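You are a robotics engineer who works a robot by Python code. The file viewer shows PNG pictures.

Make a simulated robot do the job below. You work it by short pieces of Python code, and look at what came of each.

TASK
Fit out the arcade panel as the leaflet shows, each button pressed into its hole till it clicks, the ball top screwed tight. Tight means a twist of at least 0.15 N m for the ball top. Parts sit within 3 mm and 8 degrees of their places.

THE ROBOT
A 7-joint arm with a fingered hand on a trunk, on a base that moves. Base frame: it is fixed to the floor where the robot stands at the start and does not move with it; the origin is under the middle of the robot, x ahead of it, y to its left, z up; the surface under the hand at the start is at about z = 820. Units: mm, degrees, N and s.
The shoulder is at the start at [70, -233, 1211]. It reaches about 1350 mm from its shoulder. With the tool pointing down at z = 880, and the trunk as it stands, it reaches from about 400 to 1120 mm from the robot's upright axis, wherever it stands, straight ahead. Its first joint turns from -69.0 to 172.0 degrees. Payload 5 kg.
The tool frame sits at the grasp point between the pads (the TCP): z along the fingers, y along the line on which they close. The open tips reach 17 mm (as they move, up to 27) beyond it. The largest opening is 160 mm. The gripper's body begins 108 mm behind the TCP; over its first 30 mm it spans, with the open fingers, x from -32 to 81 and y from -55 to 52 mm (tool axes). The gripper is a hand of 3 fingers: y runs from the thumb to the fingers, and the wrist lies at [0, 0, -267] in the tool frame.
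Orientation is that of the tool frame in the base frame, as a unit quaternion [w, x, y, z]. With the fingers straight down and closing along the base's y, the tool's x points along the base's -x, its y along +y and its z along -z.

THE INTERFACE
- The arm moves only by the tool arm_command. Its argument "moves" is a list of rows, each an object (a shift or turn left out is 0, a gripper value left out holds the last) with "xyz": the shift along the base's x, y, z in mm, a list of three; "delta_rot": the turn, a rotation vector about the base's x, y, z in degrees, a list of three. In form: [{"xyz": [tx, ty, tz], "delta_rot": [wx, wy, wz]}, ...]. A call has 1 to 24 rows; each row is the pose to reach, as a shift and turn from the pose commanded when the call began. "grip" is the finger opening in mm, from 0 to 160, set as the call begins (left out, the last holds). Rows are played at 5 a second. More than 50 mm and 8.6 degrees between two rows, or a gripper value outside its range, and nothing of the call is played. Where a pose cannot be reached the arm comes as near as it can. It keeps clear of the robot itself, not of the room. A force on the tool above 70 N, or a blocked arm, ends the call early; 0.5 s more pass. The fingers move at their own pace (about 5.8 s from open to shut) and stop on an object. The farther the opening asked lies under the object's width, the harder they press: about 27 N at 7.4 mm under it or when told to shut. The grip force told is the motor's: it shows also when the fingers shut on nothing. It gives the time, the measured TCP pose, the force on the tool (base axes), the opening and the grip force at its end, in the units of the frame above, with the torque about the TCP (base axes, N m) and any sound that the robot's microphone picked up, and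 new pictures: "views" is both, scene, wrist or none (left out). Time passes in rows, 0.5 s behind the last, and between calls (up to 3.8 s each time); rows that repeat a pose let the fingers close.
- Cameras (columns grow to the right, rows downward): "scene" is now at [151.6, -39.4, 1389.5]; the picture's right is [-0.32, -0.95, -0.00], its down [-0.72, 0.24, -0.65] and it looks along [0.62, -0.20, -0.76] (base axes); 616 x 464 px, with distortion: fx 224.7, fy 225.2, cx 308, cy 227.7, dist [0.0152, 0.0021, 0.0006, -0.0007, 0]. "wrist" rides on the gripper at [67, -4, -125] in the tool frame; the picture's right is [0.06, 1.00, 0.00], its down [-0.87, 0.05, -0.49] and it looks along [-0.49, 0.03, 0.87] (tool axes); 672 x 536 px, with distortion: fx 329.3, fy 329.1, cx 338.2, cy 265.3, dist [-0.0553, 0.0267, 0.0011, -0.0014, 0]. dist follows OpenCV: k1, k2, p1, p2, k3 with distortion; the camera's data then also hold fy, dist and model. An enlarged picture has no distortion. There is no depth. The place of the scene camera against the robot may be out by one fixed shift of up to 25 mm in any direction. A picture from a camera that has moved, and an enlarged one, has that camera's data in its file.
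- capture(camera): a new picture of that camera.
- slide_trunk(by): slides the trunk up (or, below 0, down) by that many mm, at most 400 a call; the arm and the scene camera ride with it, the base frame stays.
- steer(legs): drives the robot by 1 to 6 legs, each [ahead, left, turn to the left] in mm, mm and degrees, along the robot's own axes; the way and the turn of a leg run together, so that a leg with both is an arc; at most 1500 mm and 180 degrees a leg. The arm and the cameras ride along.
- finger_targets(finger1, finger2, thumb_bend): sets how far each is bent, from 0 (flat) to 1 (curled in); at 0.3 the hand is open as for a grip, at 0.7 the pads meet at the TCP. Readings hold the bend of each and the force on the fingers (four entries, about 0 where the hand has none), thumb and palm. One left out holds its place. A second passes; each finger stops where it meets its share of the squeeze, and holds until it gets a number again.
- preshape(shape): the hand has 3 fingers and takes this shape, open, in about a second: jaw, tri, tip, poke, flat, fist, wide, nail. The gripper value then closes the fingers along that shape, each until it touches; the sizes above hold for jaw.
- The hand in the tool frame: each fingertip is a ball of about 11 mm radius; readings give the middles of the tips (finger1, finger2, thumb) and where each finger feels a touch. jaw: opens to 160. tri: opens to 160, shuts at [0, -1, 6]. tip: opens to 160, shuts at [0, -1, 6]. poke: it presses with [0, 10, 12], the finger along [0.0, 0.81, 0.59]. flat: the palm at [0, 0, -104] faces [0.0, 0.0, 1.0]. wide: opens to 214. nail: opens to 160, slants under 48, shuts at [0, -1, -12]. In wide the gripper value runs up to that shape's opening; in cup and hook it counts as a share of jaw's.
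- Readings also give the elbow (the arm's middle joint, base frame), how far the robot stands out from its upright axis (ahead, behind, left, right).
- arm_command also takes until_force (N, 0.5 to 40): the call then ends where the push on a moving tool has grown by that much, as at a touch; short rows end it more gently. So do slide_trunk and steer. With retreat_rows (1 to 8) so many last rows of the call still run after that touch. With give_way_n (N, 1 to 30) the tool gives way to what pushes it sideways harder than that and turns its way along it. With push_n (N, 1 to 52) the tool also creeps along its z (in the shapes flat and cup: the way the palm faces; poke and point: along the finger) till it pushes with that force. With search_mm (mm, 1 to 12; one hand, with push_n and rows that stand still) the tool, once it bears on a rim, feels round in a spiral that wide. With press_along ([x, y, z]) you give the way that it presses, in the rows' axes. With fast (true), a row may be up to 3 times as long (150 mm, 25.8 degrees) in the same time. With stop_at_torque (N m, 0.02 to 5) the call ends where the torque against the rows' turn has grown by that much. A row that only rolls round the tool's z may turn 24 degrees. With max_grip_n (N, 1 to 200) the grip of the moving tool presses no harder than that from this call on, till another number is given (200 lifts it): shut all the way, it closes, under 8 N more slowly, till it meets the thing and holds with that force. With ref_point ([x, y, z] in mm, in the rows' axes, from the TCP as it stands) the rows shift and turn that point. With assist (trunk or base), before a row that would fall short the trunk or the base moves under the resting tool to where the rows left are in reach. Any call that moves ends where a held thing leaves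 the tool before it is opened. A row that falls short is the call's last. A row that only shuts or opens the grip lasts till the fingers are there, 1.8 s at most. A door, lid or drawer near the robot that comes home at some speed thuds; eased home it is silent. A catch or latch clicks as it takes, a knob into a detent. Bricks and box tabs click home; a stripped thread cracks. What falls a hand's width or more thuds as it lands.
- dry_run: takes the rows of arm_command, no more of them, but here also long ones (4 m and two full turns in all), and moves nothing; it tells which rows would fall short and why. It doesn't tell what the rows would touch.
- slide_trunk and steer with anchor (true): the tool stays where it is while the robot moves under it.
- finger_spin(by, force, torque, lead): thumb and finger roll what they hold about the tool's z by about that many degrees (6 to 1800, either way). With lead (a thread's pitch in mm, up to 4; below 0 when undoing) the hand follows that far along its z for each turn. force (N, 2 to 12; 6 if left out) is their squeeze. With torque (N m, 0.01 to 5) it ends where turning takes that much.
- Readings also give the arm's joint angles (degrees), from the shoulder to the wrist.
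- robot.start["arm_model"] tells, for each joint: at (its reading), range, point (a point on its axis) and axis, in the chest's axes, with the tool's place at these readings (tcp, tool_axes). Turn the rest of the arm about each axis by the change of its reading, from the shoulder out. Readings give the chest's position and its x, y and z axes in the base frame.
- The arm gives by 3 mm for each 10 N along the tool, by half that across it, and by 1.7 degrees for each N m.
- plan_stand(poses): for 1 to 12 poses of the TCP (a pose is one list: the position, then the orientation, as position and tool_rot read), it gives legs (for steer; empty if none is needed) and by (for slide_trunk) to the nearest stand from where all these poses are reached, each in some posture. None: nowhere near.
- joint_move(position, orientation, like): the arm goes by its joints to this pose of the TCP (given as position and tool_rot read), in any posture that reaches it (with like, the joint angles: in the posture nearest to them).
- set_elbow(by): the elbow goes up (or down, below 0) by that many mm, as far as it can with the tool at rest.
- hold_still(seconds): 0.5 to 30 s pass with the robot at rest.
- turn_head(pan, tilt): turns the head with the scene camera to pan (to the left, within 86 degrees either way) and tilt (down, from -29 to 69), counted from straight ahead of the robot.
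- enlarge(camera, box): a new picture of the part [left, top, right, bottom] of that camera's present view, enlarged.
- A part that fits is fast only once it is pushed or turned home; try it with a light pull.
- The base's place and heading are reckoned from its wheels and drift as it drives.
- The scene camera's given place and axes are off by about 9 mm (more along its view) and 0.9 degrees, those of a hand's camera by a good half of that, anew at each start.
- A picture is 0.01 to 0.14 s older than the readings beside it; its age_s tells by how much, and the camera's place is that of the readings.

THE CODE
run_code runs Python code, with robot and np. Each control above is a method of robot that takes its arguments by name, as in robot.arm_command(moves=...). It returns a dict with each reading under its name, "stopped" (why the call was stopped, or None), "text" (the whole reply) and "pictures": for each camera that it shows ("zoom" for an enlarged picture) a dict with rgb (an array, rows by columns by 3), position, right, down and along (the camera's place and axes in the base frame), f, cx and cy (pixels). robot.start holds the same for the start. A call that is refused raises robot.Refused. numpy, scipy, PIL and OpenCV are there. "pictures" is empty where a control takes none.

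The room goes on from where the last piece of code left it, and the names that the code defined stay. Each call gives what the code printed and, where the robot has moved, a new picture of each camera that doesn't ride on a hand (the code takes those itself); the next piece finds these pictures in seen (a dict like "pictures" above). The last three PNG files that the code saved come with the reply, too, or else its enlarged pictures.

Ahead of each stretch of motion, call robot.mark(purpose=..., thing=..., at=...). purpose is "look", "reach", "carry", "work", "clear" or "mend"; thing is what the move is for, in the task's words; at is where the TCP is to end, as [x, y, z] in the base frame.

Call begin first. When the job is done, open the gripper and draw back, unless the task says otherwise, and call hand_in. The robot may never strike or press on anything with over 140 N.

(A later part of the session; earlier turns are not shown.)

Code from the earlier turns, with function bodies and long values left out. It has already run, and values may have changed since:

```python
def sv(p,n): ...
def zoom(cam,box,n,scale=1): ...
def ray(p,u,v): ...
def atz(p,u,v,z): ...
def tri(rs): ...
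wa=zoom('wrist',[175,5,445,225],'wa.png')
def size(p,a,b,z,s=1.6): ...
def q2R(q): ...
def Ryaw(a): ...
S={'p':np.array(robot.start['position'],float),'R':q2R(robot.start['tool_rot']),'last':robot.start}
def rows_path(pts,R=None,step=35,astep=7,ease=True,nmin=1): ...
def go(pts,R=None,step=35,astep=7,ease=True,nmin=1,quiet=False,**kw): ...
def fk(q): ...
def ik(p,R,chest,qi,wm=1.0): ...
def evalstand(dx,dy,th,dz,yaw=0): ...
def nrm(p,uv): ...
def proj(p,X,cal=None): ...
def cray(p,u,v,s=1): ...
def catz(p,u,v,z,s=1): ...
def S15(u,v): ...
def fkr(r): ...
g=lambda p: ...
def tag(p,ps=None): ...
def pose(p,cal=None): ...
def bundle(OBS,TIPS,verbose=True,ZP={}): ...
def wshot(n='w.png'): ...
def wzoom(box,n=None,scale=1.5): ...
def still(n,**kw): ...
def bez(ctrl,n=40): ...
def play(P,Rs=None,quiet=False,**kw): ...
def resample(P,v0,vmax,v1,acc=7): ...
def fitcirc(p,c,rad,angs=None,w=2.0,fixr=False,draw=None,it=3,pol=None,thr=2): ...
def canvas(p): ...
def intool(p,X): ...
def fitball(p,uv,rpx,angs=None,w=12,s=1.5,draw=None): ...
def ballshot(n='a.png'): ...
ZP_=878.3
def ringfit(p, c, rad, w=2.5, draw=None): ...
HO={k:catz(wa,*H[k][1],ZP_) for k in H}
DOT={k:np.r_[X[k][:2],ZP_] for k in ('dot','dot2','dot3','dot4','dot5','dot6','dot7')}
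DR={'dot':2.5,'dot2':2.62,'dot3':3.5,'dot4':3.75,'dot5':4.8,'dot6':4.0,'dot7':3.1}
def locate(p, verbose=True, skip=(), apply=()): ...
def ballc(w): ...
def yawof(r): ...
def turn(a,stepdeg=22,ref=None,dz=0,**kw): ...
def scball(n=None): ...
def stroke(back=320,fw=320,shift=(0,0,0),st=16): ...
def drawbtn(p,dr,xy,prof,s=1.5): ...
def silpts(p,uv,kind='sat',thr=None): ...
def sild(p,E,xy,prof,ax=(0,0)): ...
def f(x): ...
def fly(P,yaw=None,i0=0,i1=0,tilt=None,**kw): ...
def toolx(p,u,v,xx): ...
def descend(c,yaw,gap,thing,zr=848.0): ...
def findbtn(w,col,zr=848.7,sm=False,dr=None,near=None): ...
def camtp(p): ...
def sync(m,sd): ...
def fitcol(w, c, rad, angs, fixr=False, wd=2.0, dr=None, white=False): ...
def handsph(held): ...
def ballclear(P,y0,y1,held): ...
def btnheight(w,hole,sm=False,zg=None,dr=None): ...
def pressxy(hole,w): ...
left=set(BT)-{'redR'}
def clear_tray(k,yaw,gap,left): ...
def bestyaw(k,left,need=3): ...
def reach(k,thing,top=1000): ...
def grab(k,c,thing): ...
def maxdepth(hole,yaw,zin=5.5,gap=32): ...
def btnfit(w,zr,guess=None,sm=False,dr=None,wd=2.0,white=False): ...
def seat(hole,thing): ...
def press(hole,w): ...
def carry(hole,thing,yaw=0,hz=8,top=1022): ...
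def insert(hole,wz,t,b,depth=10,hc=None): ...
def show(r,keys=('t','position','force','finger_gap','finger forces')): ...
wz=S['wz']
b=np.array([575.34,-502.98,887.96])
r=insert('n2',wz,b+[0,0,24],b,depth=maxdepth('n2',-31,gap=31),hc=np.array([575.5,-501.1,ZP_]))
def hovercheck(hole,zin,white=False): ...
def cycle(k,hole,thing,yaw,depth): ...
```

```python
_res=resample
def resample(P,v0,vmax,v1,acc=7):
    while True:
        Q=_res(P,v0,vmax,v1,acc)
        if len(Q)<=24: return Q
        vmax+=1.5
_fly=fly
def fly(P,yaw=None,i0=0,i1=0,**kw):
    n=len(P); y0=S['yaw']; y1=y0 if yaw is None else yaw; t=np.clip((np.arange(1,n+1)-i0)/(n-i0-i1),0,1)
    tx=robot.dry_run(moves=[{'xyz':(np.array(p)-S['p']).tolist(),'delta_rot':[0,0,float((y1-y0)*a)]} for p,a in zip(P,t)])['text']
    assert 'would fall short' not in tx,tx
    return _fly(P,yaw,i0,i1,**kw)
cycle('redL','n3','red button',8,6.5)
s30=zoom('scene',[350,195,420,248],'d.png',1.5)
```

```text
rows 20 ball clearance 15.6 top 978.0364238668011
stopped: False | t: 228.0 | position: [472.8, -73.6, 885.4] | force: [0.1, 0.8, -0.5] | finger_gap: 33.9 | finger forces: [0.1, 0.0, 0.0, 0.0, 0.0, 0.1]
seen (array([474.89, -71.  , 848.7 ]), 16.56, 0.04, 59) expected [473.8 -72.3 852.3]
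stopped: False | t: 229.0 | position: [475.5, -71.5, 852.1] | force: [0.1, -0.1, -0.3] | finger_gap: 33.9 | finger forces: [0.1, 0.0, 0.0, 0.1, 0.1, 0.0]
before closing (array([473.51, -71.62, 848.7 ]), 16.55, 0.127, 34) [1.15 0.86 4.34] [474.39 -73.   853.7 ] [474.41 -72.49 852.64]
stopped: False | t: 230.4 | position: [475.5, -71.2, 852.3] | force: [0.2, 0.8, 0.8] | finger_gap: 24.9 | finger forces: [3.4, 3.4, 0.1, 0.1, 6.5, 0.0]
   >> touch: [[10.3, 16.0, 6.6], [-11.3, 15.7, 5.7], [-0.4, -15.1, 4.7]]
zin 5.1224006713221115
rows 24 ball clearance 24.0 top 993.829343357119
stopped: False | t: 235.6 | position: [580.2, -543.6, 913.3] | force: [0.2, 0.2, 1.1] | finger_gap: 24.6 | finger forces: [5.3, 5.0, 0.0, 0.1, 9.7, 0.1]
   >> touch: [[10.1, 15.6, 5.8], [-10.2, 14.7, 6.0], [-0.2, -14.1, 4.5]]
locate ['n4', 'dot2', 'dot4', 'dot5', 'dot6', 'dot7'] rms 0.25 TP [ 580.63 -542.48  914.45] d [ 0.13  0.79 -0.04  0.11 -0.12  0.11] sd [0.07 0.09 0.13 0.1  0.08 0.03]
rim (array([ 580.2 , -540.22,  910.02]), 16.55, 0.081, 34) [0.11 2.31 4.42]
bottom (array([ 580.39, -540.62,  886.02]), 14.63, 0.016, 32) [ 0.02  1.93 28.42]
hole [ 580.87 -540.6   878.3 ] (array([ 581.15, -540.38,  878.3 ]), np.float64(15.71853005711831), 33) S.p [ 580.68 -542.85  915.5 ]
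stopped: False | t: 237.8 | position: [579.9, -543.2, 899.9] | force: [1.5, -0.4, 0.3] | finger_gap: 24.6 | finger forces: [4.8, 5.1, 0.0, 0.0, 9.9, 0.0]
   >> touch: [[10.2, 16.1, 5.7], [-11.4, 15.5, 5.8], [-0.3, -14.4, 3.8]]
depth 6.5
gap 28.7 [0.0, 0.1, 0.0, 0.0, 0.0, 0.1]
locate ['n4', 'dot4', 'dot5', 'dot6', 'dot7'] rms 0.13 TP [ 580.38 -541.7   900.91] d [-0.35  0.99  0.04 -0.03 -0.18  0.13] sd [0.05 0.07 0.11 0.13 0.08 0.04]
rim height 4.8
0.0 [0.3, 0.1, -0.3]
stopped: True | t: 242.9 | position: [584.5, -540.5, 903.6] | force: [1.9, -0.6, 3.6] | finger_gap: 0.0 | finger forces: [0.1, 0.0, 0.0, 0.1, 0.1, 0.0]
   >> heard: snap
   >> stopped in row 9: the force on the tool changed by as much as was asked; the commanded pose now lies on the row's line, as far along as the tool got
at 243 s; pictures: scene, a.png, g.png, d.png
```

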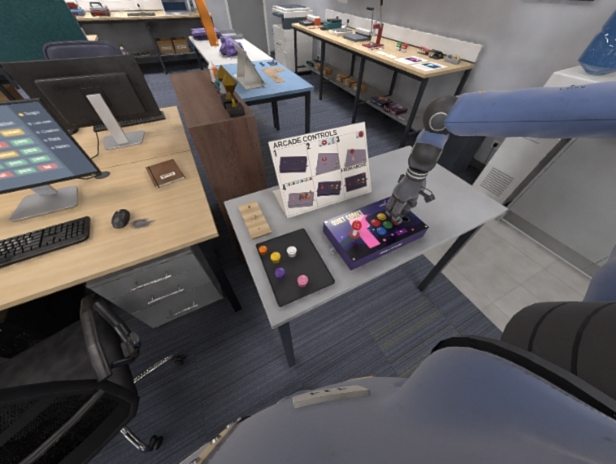

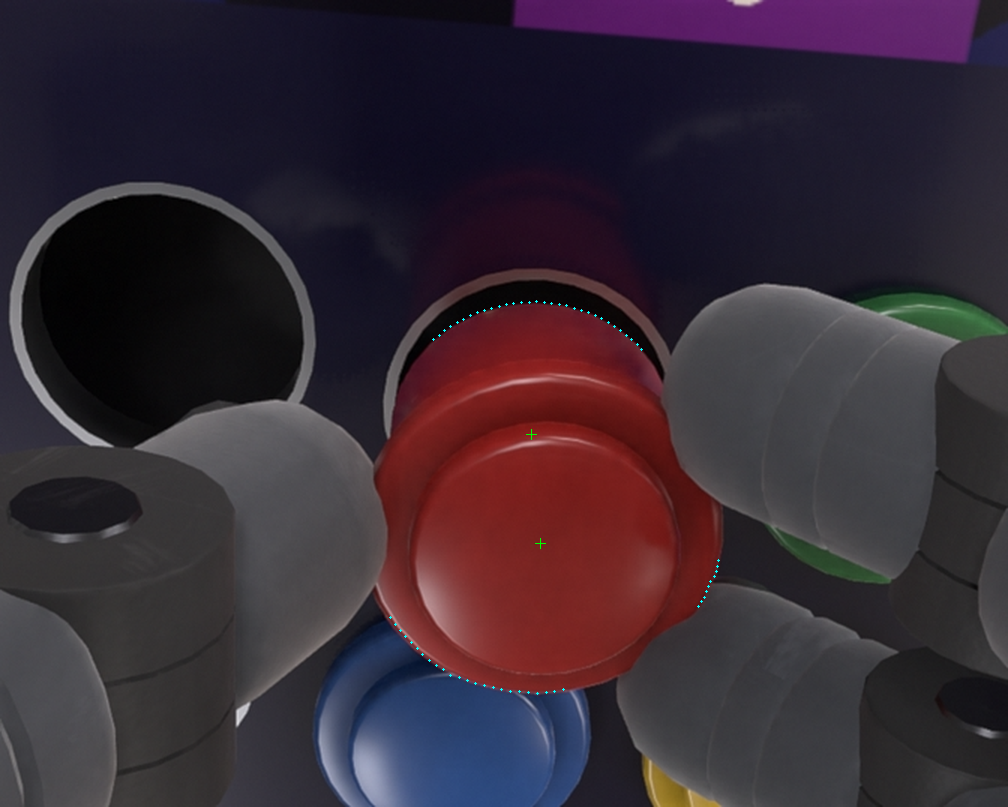

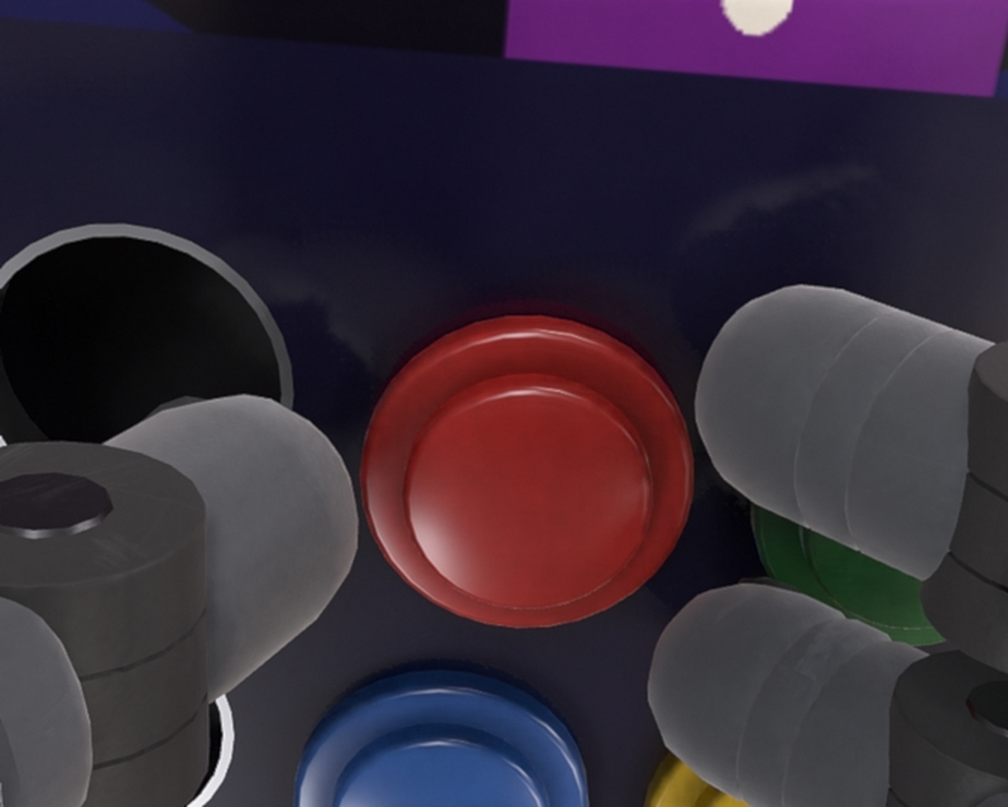

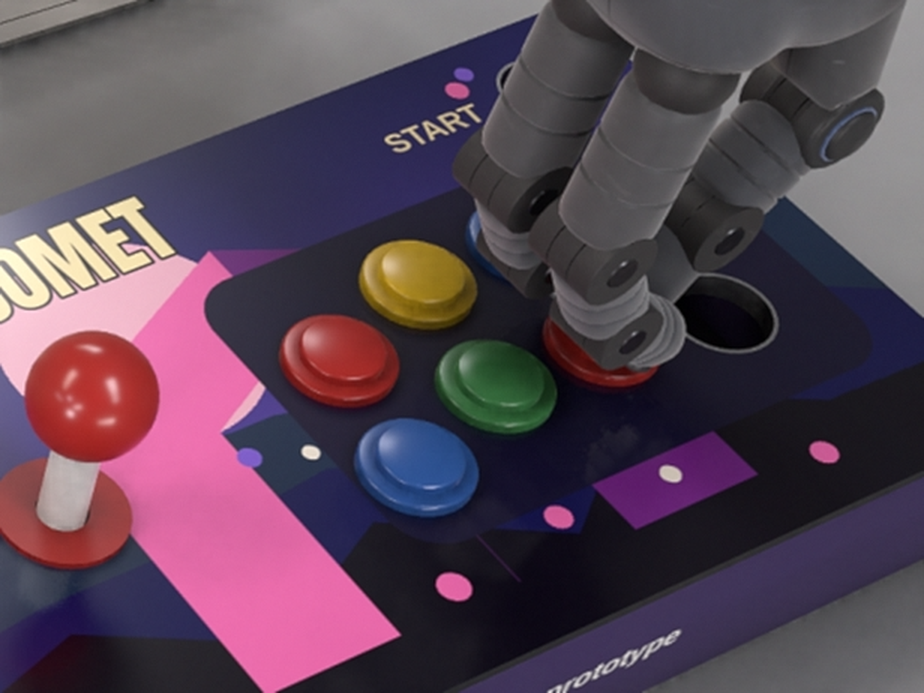

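```python
_btnfit=btnfit
def btnfit(w,zr,guess=None,sm=False,dr=None,wd=2.0,white=False):
    return _btnfit(w,zr,guess,sm,dr,wd,white or S.get('white',False))
S['white']=True
cycle('white','f4','white button',-1,7)
s30=zoom('scene',[350,195,420,248],'d.png',1.5)
```

```text
rows 17 ball clearance 14.7 top 977.7747025055912
stopped: False | t: 246.6 | position: [598.7, -134.3, 886.3] | force: [0.0, 0.5, 0.0] | finger_gap: 33.5 | finger forces: [0.0, 0.0, 0.0, 0.0, 0.0, 0.1]
seen (array([ 599.89, -133.01,  848.7 ]), 16.55, 0.022, 59) expected [ 599.3 -132.8  852.3]
stopped: False | t: 247.7 | position: [599.4, -135.4, 854.0] | force: [0.2, -0.4, -0.3] | finger_gap: 33.5 | finger forces: [0.0, 0.0, 0.1, 0.1, 0.1, 0.1]
before closing (array([ 599.61, -132.33,  848.7 ]), 16.55, 0.024, 34) [-0.39  2.93  5.15] [ 599.39 -135.01  853.7 ] [ 598.67 -135.58  854.  ]
stopped: False | t: 248.9 | position: [599.6, -135.3, 854.3] | force: [0.4, 0.2, -0.5] | finger_gap: 25.4 | finger forces: [3.0, 3.2, 0.0, 0.0, 6.0, 0.0]
   >> touch: [[11.2, 16.2, 5.9], [-9.8, 16.2, 5.7], [1.2, -14.0, 4.9]]
zin 5.992599430461951
rows 23 ball clearance 24.7 top 993.6954466136636
stopped: False | t: 253.9 | position: [621.4, -584.6, 914.5] | force: [-0.8, -0.5, -0.4] | finger_gap: 23.6 | finger forces: [4.5, 4.2, 0.0, 0.0, 8.3, 0.0]
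   >> touch: [[9.5, 15.5, 6.2], [-9.7, 15.6, 5.8], [1.0, -13.5, 4.8]]
locate ['n4', 'st', 'dot2', 'dot4', 'dot6', 'dot7'] rms 0.29 TP [ 621.83 -583.37  914.76] d [-0.4   0.45  0.1  -0.   -0.12  0.12] sd [0.1  0.07 0.12 0.08 0.09 0.03]
rim (array([ 622.77, -581.  ,  909.46]), 16.55, 0.028, 34) [-0.9   2.36  5.3 ]
bottom (array([ 622.95, -581.08,  885.46]), 14.63, 0.015, 24) [-0.99  2.21 29.3 ]
hole [ 622.8  -581.18  878.3 ] (array([ 623.09, -581.06,  878.3 ]), np.float64(15.708830522248597), 28) S.p [ 622.27 -583.37  915.5 ]
stopped: False | t: 256.2 | position: [621.7, -582.7, 899.6] | force: [0.5, -0.2, -0.4] | finger_gap: 23.6 | finger forces: [4.3, 4.4, 0.0, 0.0, 8.3, 0.1]
   >> touch: [[10.2, 16.0, 5.7], [-9.5, 16.5, 6.3], [1.3, -14.4, 5.0]]
depth 7.0
gap 29.5 [0.0, 0.0, 0.0, 0.1, 0.0, 0.0]
locate ['n4', 'st', 'dot2', 'dot4', 'dot6', 'dot7'] rms 0.36 TP [ 621.72 -582.93  900.79] d [-0.35  0.39 -0.2  -0.02 -0.12  0.12] sd [0.07 0.05 0.1  0.07 0.08 0.03]
rim height 4.9
0.0 [0.8, -0.6, 0.7]
stopped: True | t: 261.3 | position: [624.5, -580.7, 903.3] | force: [0.7, -0.6, 3.8] | finger_gap: 0.0 | finger forces: [0.0, 0.1, 0.1, 0.1, 0.1, 0.0]
   >> heard: snap
   >> stopped in row 9: the force on the tool changed by as much as was asked; the commanded pose now lies on the row's line, as far along as the tool got
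at 261 s; pictures: scene, a.png, g.png, d.png
```

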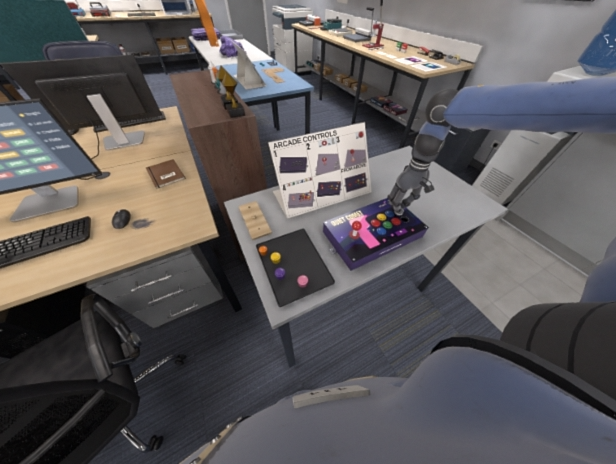

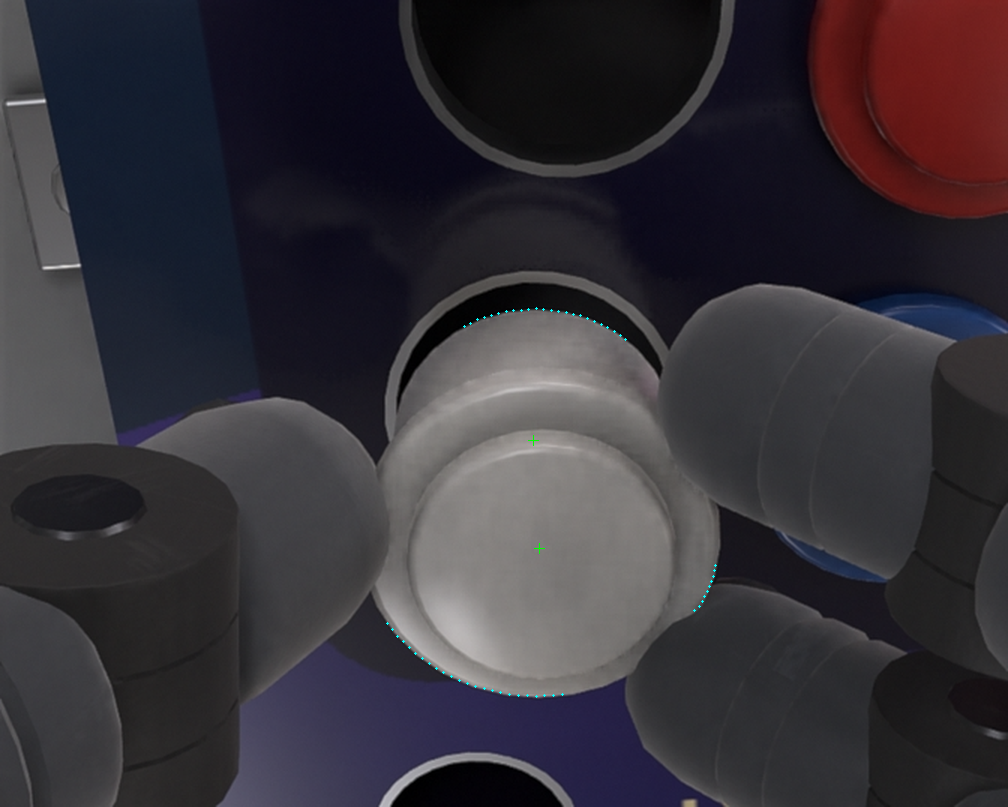

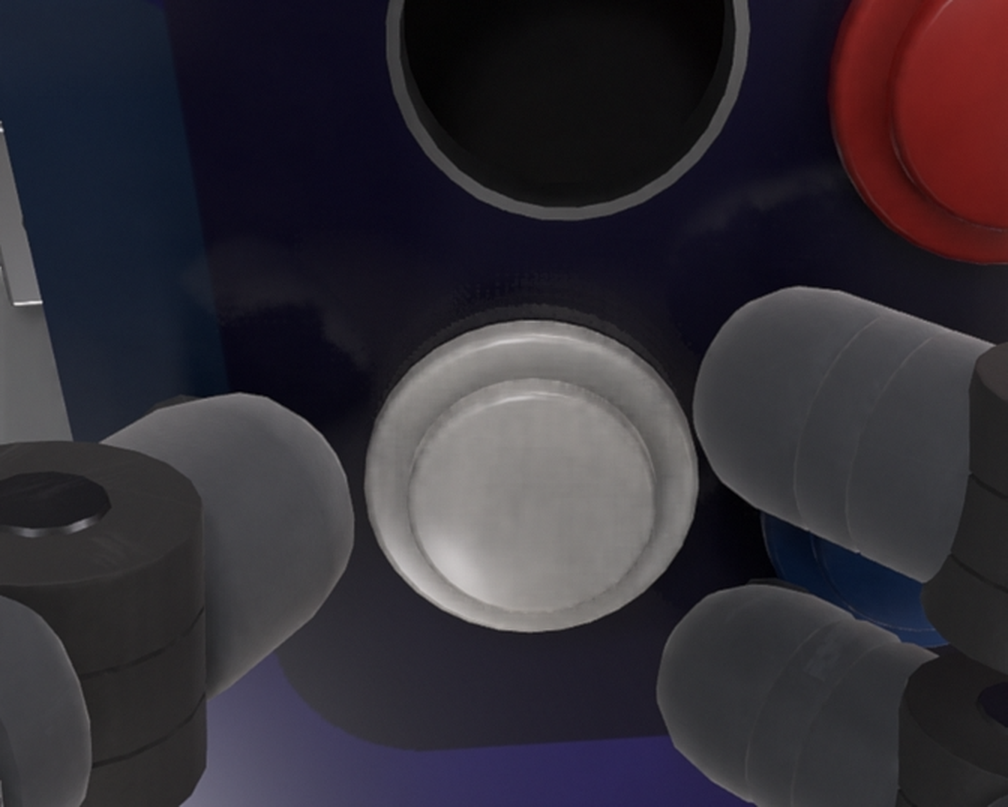

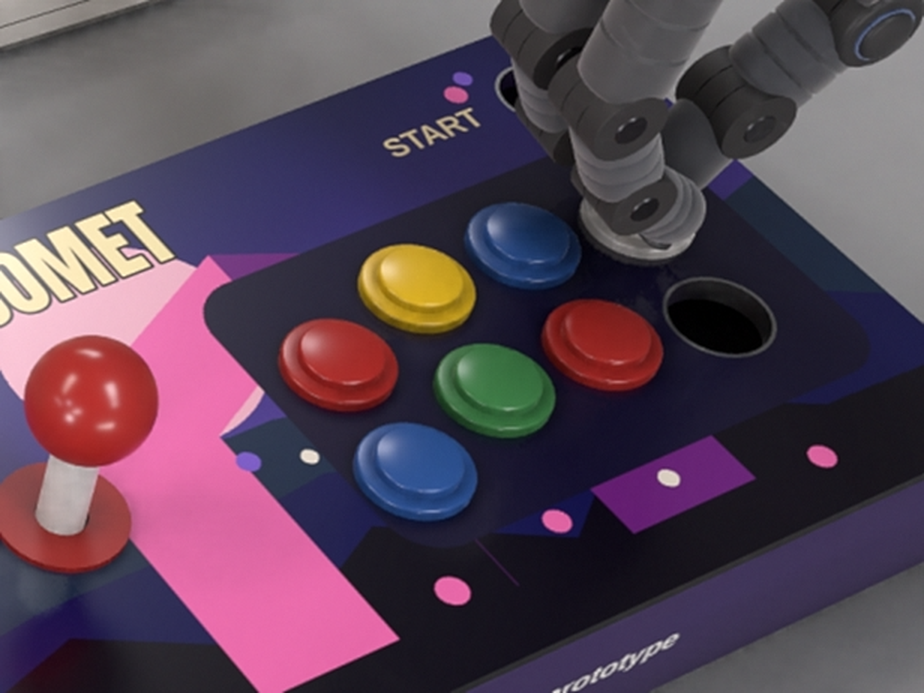

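```python
S['white']=False
f_=fitcirc(wa,catz(wa,202,60,ZP_),4,w=1.5); print(f_); DOT['dot8']=f_[0]+[-0.35,-0.1,0]; DR['dot8']=f_[1]
cycle('yellowL','n4','yellow button',-1,7)
s30=zoom('scene',[350,195,420,248],'d.png',1.5)
```

```text
(array([ 525.29, -576.47,  878.3 ]), 4.01, 0.017, 72)
rows 20 ball clearance 20.7 top 977.7918229217986
stopped: False | t: 265.7 | position: [592.8, -73.8, 887.2] | force: [-0.8, -0.1, -0.9] | finger_gap: 32.7 | finger forces: [0.0, 0.0, 0.0, 0.0, 0.0, 0.1]
seen (array([593.27, -71.85, 848.7 ]), 16.62, 0.023, 59) expected [593.41 -71.89 852.3 ]
stopped: False | t: 266.8 | position: [591.7, -72.4, 855.8] | force: [0.2, 0.4, 0.0] | finger_gap: 32.7 | finger forces: [0.0, 0.0, 0.0, 0.1, 0.0, 0.0]
before closing (array([593.65, -72.16, 848.7 ]), 16.55, 0.018, 34) [-1.04  1.17  5.91] [592.77 -73.85 853.7 ] [593.12 -73.27 855.23]
stopped: False | t: 268.1 | position: [591.6, -72.5, 856.1] | force: [-0.2, 0.2, 0.4] | finger_gap: 24.3 | finger forces: [2.7, 3.9, 0.0, 0.0, 6.4, 0.1]
   >> touch: [[10.1, 14.9, 6.0], [-10.3, 16.1, 6.2], [-0.8, -14.2, 3.8]]
zin 6.773246158787174
rows 24 ball clearance 18.8 top 993.8299690238516
stopped: False | t: 273.3 | position: [579.7, -583.9, 914.4] | force: [-0.3, -0.3, 0.7] | finger_gap: 23.9 | finger forces: [4.0, 5.5, 0.1, 0.0, 9.1, 0.0]
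   >> touch: [[10.1, 15.5, 6.3], [-10.9, 16.8, 5.9], [-1.6, -13.2, 4.5]]
locate ['dot2', 'dot3', 'dot4', 'dot5', 'dot6', 'dot7', 'dot8'] rms 0.41 TP [ 580.03 -583.03  915.04] d [ 0.07  0.52 -0.1   0.02 -0.1   0.15] sd [0.08 0.07 0.19 0.08 0.07 0.03]
rim (array([ 581.64, -580.71,  908.96]), 16.55, 0.099, 34) [-1.55  2.36  6.07]
bottom (array([ 581.61, -581.01,  884.96]), 14.63, 0.038, 32) [-1.43  2.11 30.07]
hole [ 580.4  -580.99  878.3 ] (array([ 580.62, -580.9 ,  878.3 ]), np.float64(15.626925867715633), 29) S.p [ 579.86 -583.18  915.5 ]
stopped: False | t: 275.5 | position: [579.6, -583.7, 901.4] | force: [-0.2, -0.5, 0.0] | finger_gap: 23.9 | finger forces: [4.0, 5.5, 0.1, 0.1, 9.2, 0.0]
   >> touch: [[10.4, 14.7, 5.9], [-10.8, 15.7, 6.6], [-1.0, -13.7, 5.2]]
depth 7.0
gap 30.2 [0.0, 0.1, 0.1, 0.0, 0.0, 0.0]
locate ['dot2', 'dot3', 'dot4', 'dot5', 'dot6', 'dot7', 'dot8'] rms 0.36 TP [ 579.06 -582.43  902.47] d [-0.16  0.71  0.41  0.03 -0.16  0.07] sd [0.06 0.06 0.17 0.07 0.07 0.03]
rim height 4.5
0.1 [0.3, -0.5, 0.6]
stopped: True | t: 280.8 | position: [582.3, -580.9, 902.6] | force: [1.2, -1.7, 3.9] | finger_gap: 0.1 | finger forces: [0.0, 0.0, 0.0, 0.1, 0.1, 0.1]
   >> heard: snap
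   >> stopped in row 9: the force on the tool changed by as much as was asked; the commanded pose now lies on the row's line, as far along as the tool got
at 281 s; pictures: scene, a.png, g.png, d.png
```

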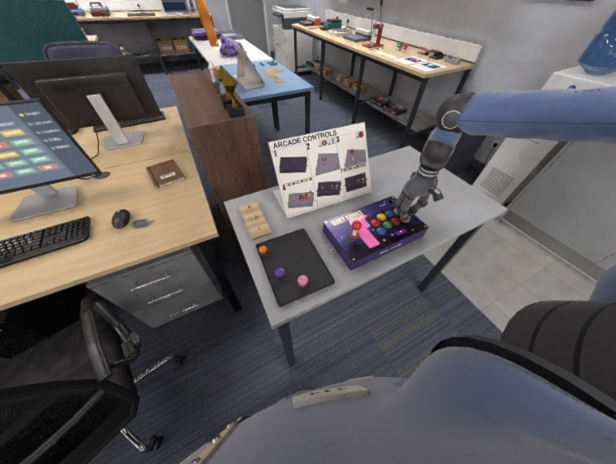

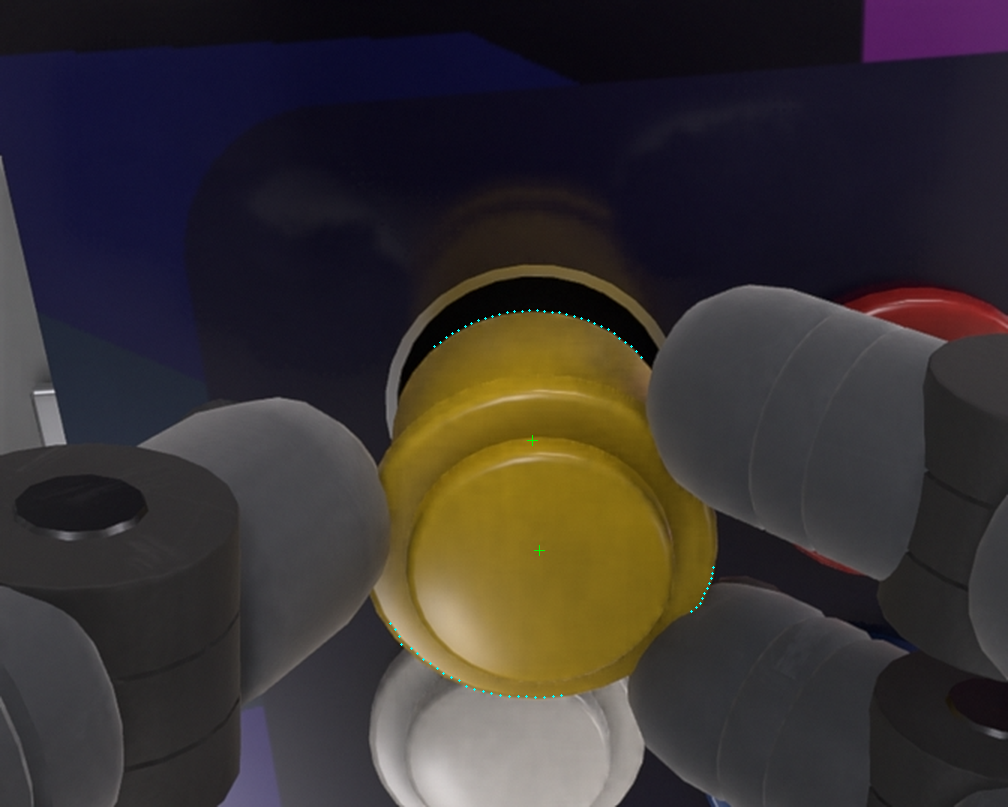

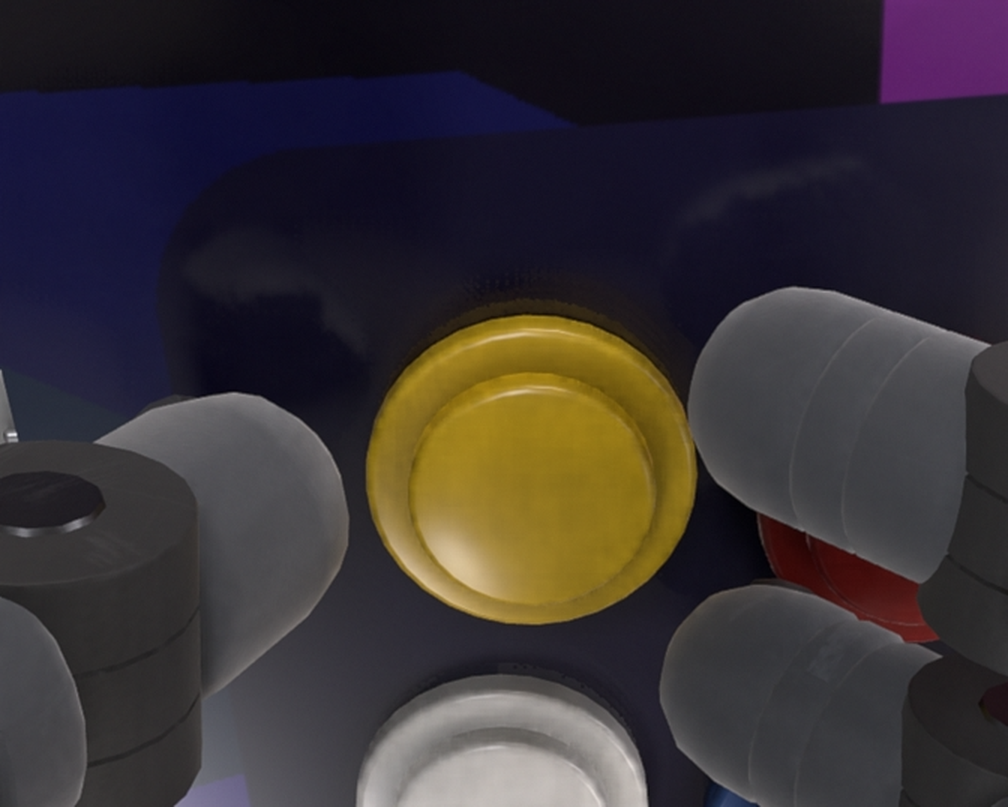

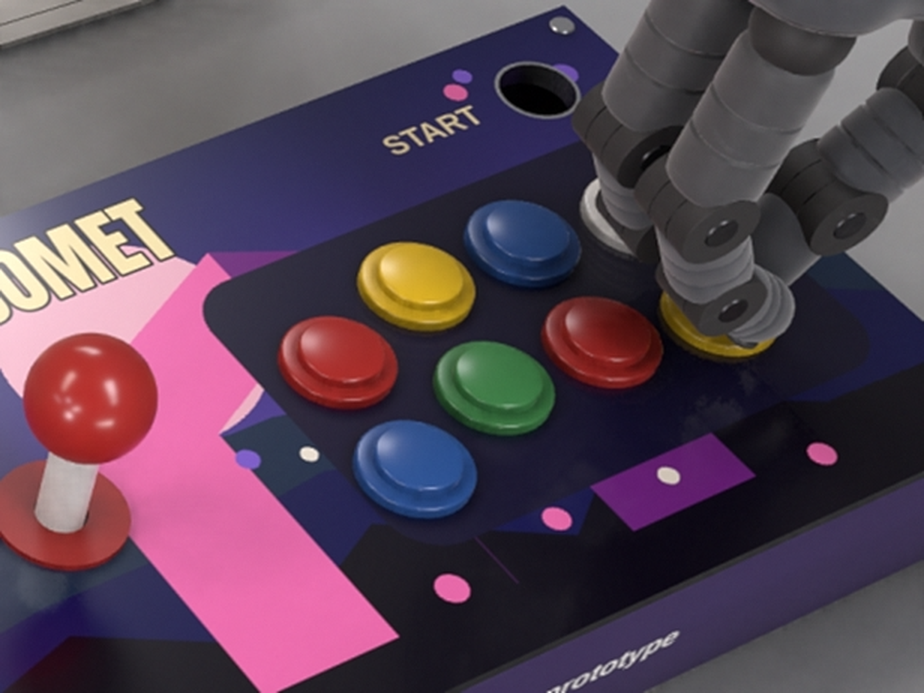

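```python
c=reach('orange','orange button')
w=wzoom([250,150,430,294]); im,dr=canvas(w)
print(fitcol(w,c,13.55,np.arange(-85,90,3),dr=dr), fitcol(w,np.r_[c[:2],824.7],11.63,np.arange(125,236,3),dr=dr))
im.save('a.png')
s30=zoom('scene',[248,232,292,265],'d.png',1.5)
```

```text
rows 21 ball clearance 16.2 top 977.5907887649723
stopped: False | t: 285.4 | position: [638.4, -38.3, 886.9] | force: [-1.2, 0.8, -0.5] | finger_gap: 27.0 | finger forces: [0.1, 0.0, 0.1, 0.1, 0.0, 0.0]
seen (array([638.87, -36.96, 848.7 ]), 13.74, 0.022, 59) expected [638.25 -36.94 852.3 ]
(array([639.01, -36.82, 848.7 ]), 13.74, 0.015, 59) (array([639.39, -36.78, 824.7 ]), 11.77, 0.017, 37)
at 285 s; pictures: scene, h.png, a.png, d.png
```

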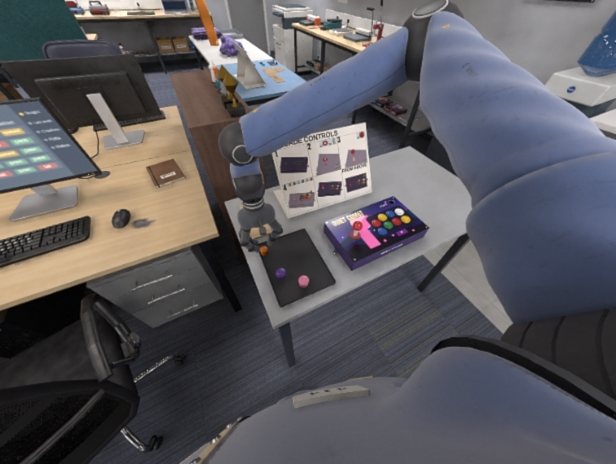

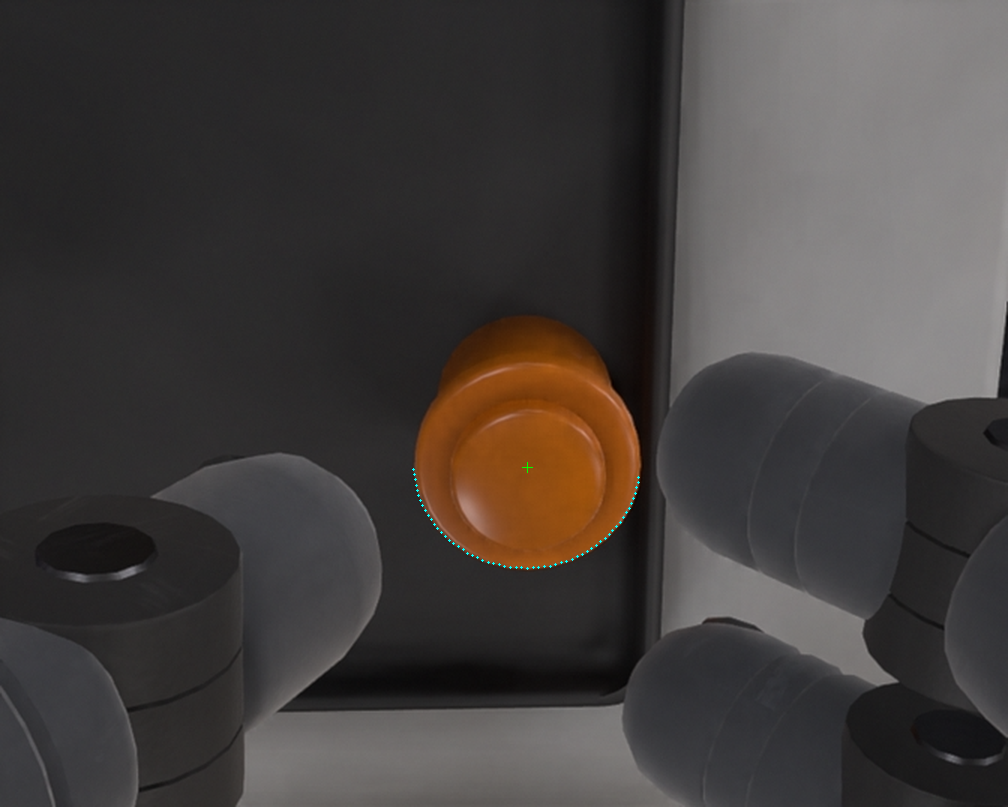

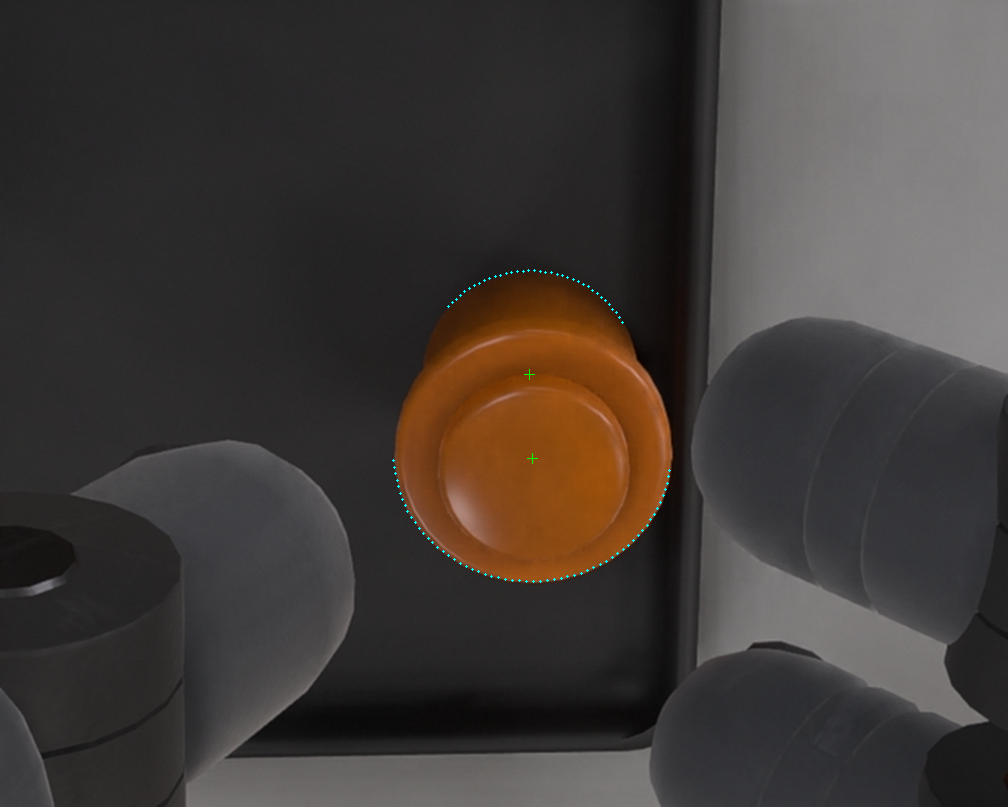

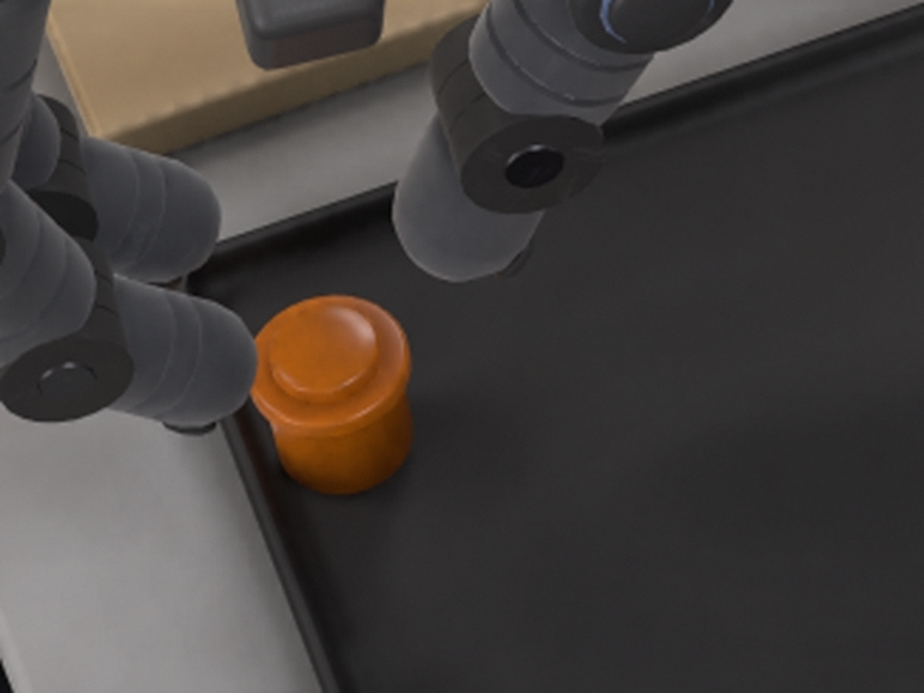

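```python
GOFF=np.array([-0.5,2.5,5.7]); HOLD=np.array([-0.6,2.9,29.2])
grab('orange',c,'orange button'); left.discard('orange')
w=wshot(None); zin=w['TP'][2]-848; print('zin',zin)
carry('st','orange button',0)
S['last']=robot.hold_still(seconds=0.5)
wf=wshot(); wz=wzoom([240,150,440,310]); print(wz['TP'],S['p'])
im,dr=canvas(wz); t,b=btnfit(wz,wz['TP'][2]-zin,dr=dr,wd=1.5,sm=True); print(t,intool(wz,t[0]),b,intool(wz,b[0]))
print(HO['st'],ringfit(wz,HO['st'],12.57,w=1.5))
ro=fitcol(wz,HO['st'],13.15,np.arange(135,265,3),fixr=True,wd=1.2,dr=dr); print(ro)
im.save('a.png')
print('n4 reference',HO['n4'],fitcol(S['wz'],HO['n4'],16.15,np.arange(135,265,3),fixr=True,wd=1.2))
```

```text
stopped: False | t: 286.6 | position: [639.1, -37.8, 854.7] | force: [0.0, 0.5, 0.4] | finger_gap: 27.0 | finger forces: [0.1, 0.0, 0.0, 0.0, 0.1, 0.0]
before closing (array([638.76, -36.81, 848.7 ]), 13.55, 0.022, 34) [-0.04  1.75  5.5 ] [638.37 -39.46 853.7 ] [639.07 -37.58 854.69]
stopped: False | t: 287.8 | position: [639.0, -37.8, 854.7] | force: [-0.3, -0.5, 0.1] | finger_gap: 18.5 | finger forces: [4.4, 3.8, 0.1, 0.1, 8.0, 0.1]
   >> touch: [[10.7, 11.7, 6.4], [-8.9, 12.4, 5.7], [-1.0, -11.5, 5.3]]
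zin 6.2036241786870505
rows 24 ball clearance 66.5 top 993.8396694362069
stopped: False | t: 293.1 | position: [681.3, -587.5, 913.6] | force: [-0.6, 0.2, -0.7] | finger_gap: 18.5 | finger forces: [4.5, 3.9, 0.0, 0.1, 8.1, 0.0]
   >> touch: [[9.8, 11.8, 6.5], [-8.7, 13.5, 6.0], [-1.3, -11.2, 5.3]]
[ 681.51 -587.25  914.55] [ 681.13 -587.05  915.5 ]
(array([ 682.06, -584.59,  909.05]), 13.55, 0.088, 34) [-0.56  2.67  5.5 ] (array([ 682.28, -585.06,  885.05]), 11.63, 0.029, 32) [-0.77  2.19 29.5 ]
[ 681.73 -584.15  878.3 ] (array([ 682.51, -584.52,  878.3 ]), np.float64(12.717079103273027), 24)
(array([ 682.39, -584.51,  878.3 ]), 13.15, 0.015, 44)
n4 reference [ 580.4  -580.99  878.3 ] (array([ 580.52, -580.9 ,  878.3 ]), 16.15, 0.017, 44)
at 294 s; pictures: scene, g.png, w.png, a.png
```

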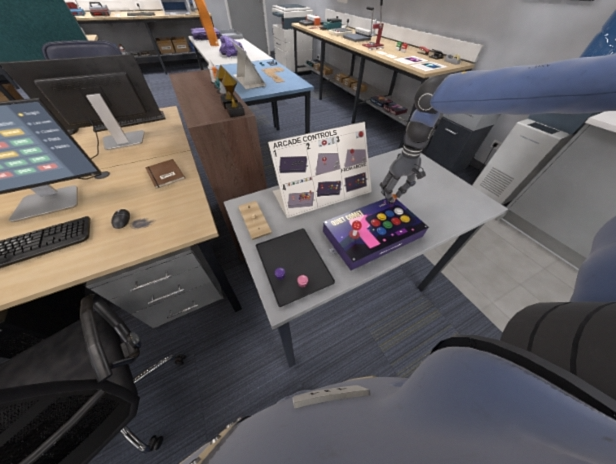

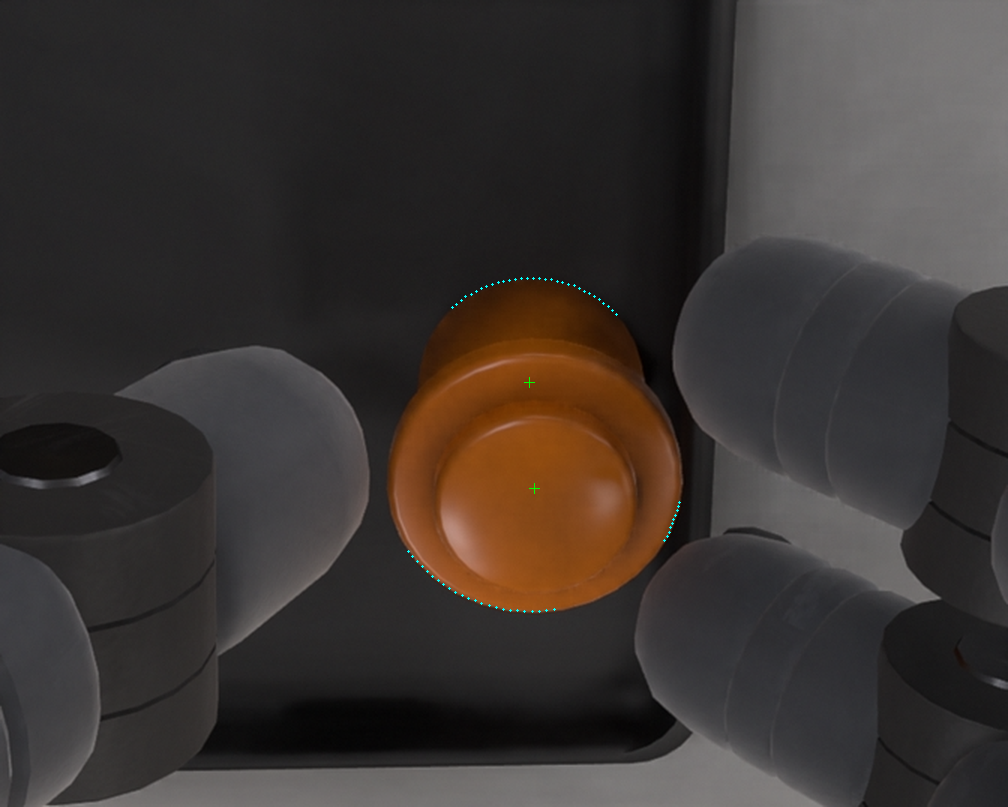

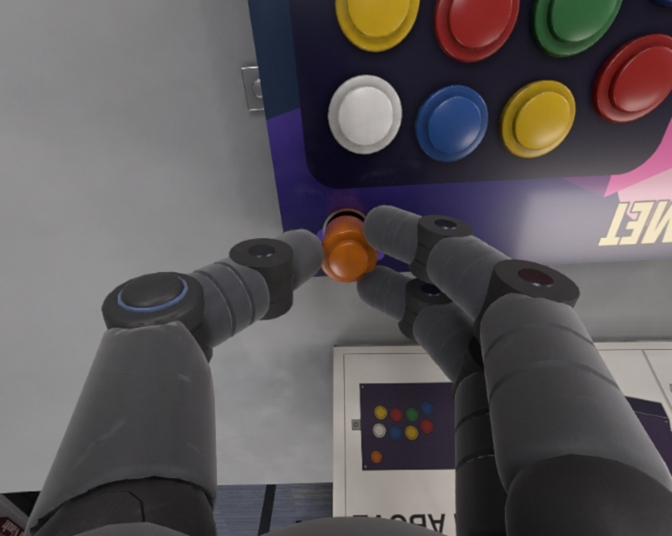

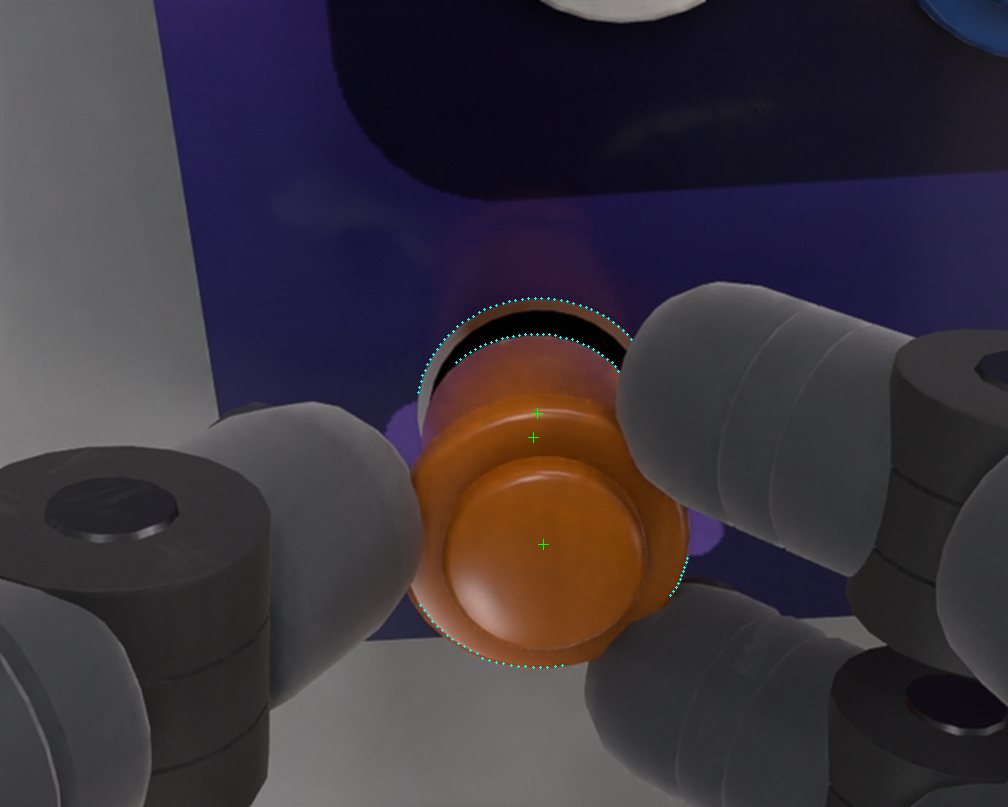

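```python
hc=ro[0]-[0.1,0.1,0]
r=insert('st',wz,t[0],b[0],depth=8.5,hc=hc)
assert not r['stopped']
robot.mark(purpose='work',thing='orange button',at=[681.7,-582,902])
r=play([S['p']],grip=25,quiet=True); print('gap',r['finger_gap'],r['finger forces'])
w=wzoom([240,150,440,310],'g.png'); w['TP']=S['p']+(wz['TP']-[681.13,-587.05,915.5])+(HO['st']-hc)
h=btnheight(w,'st',True); print('rim height',h); assert h<8
PC=np.array([0,-2.5,0])
press('st',w)
s30=zoom('scene',[360,188,420,233],'d.png',1.5)
```

```text
stopped: False | t: 295.3 | position: [681.2, -585.5, 900.7] | force: [0.6, -1.3, -0.1] | finger_gap: 18.3 | finger forces: [4.3, 4.2, 0.0, 0.1, 8.4, 0.0]
   >> touch: [[10.3, 12.5, 5.2], [-8.9, 13.1, 6.7], [-0.9, -10.8, 5.4]]
depth 8.5
gap 24.5 [0.0, 0.1, 0.0, 0.0, 0.0, 0.1]
rim height 4.5
0.0 [0.6, -0.3, 0.6]
stopped: True | t: 300.4 | position: [681.9, -582.3, 903.6] | force: [-1.9, -2.3, 5.0] | finger_gap: 0.0 | finger forces: [0.0, 0.0, 0.0, 0.1, 0.0, 0.1]
   >> heard: snap
   >> stopped in row 9: the force on the tool changed by as much as was asked; the commanded pose now lies on the row's line, as far along as the tool got
at 300 s; pictures: scene, g.png, d.png
```

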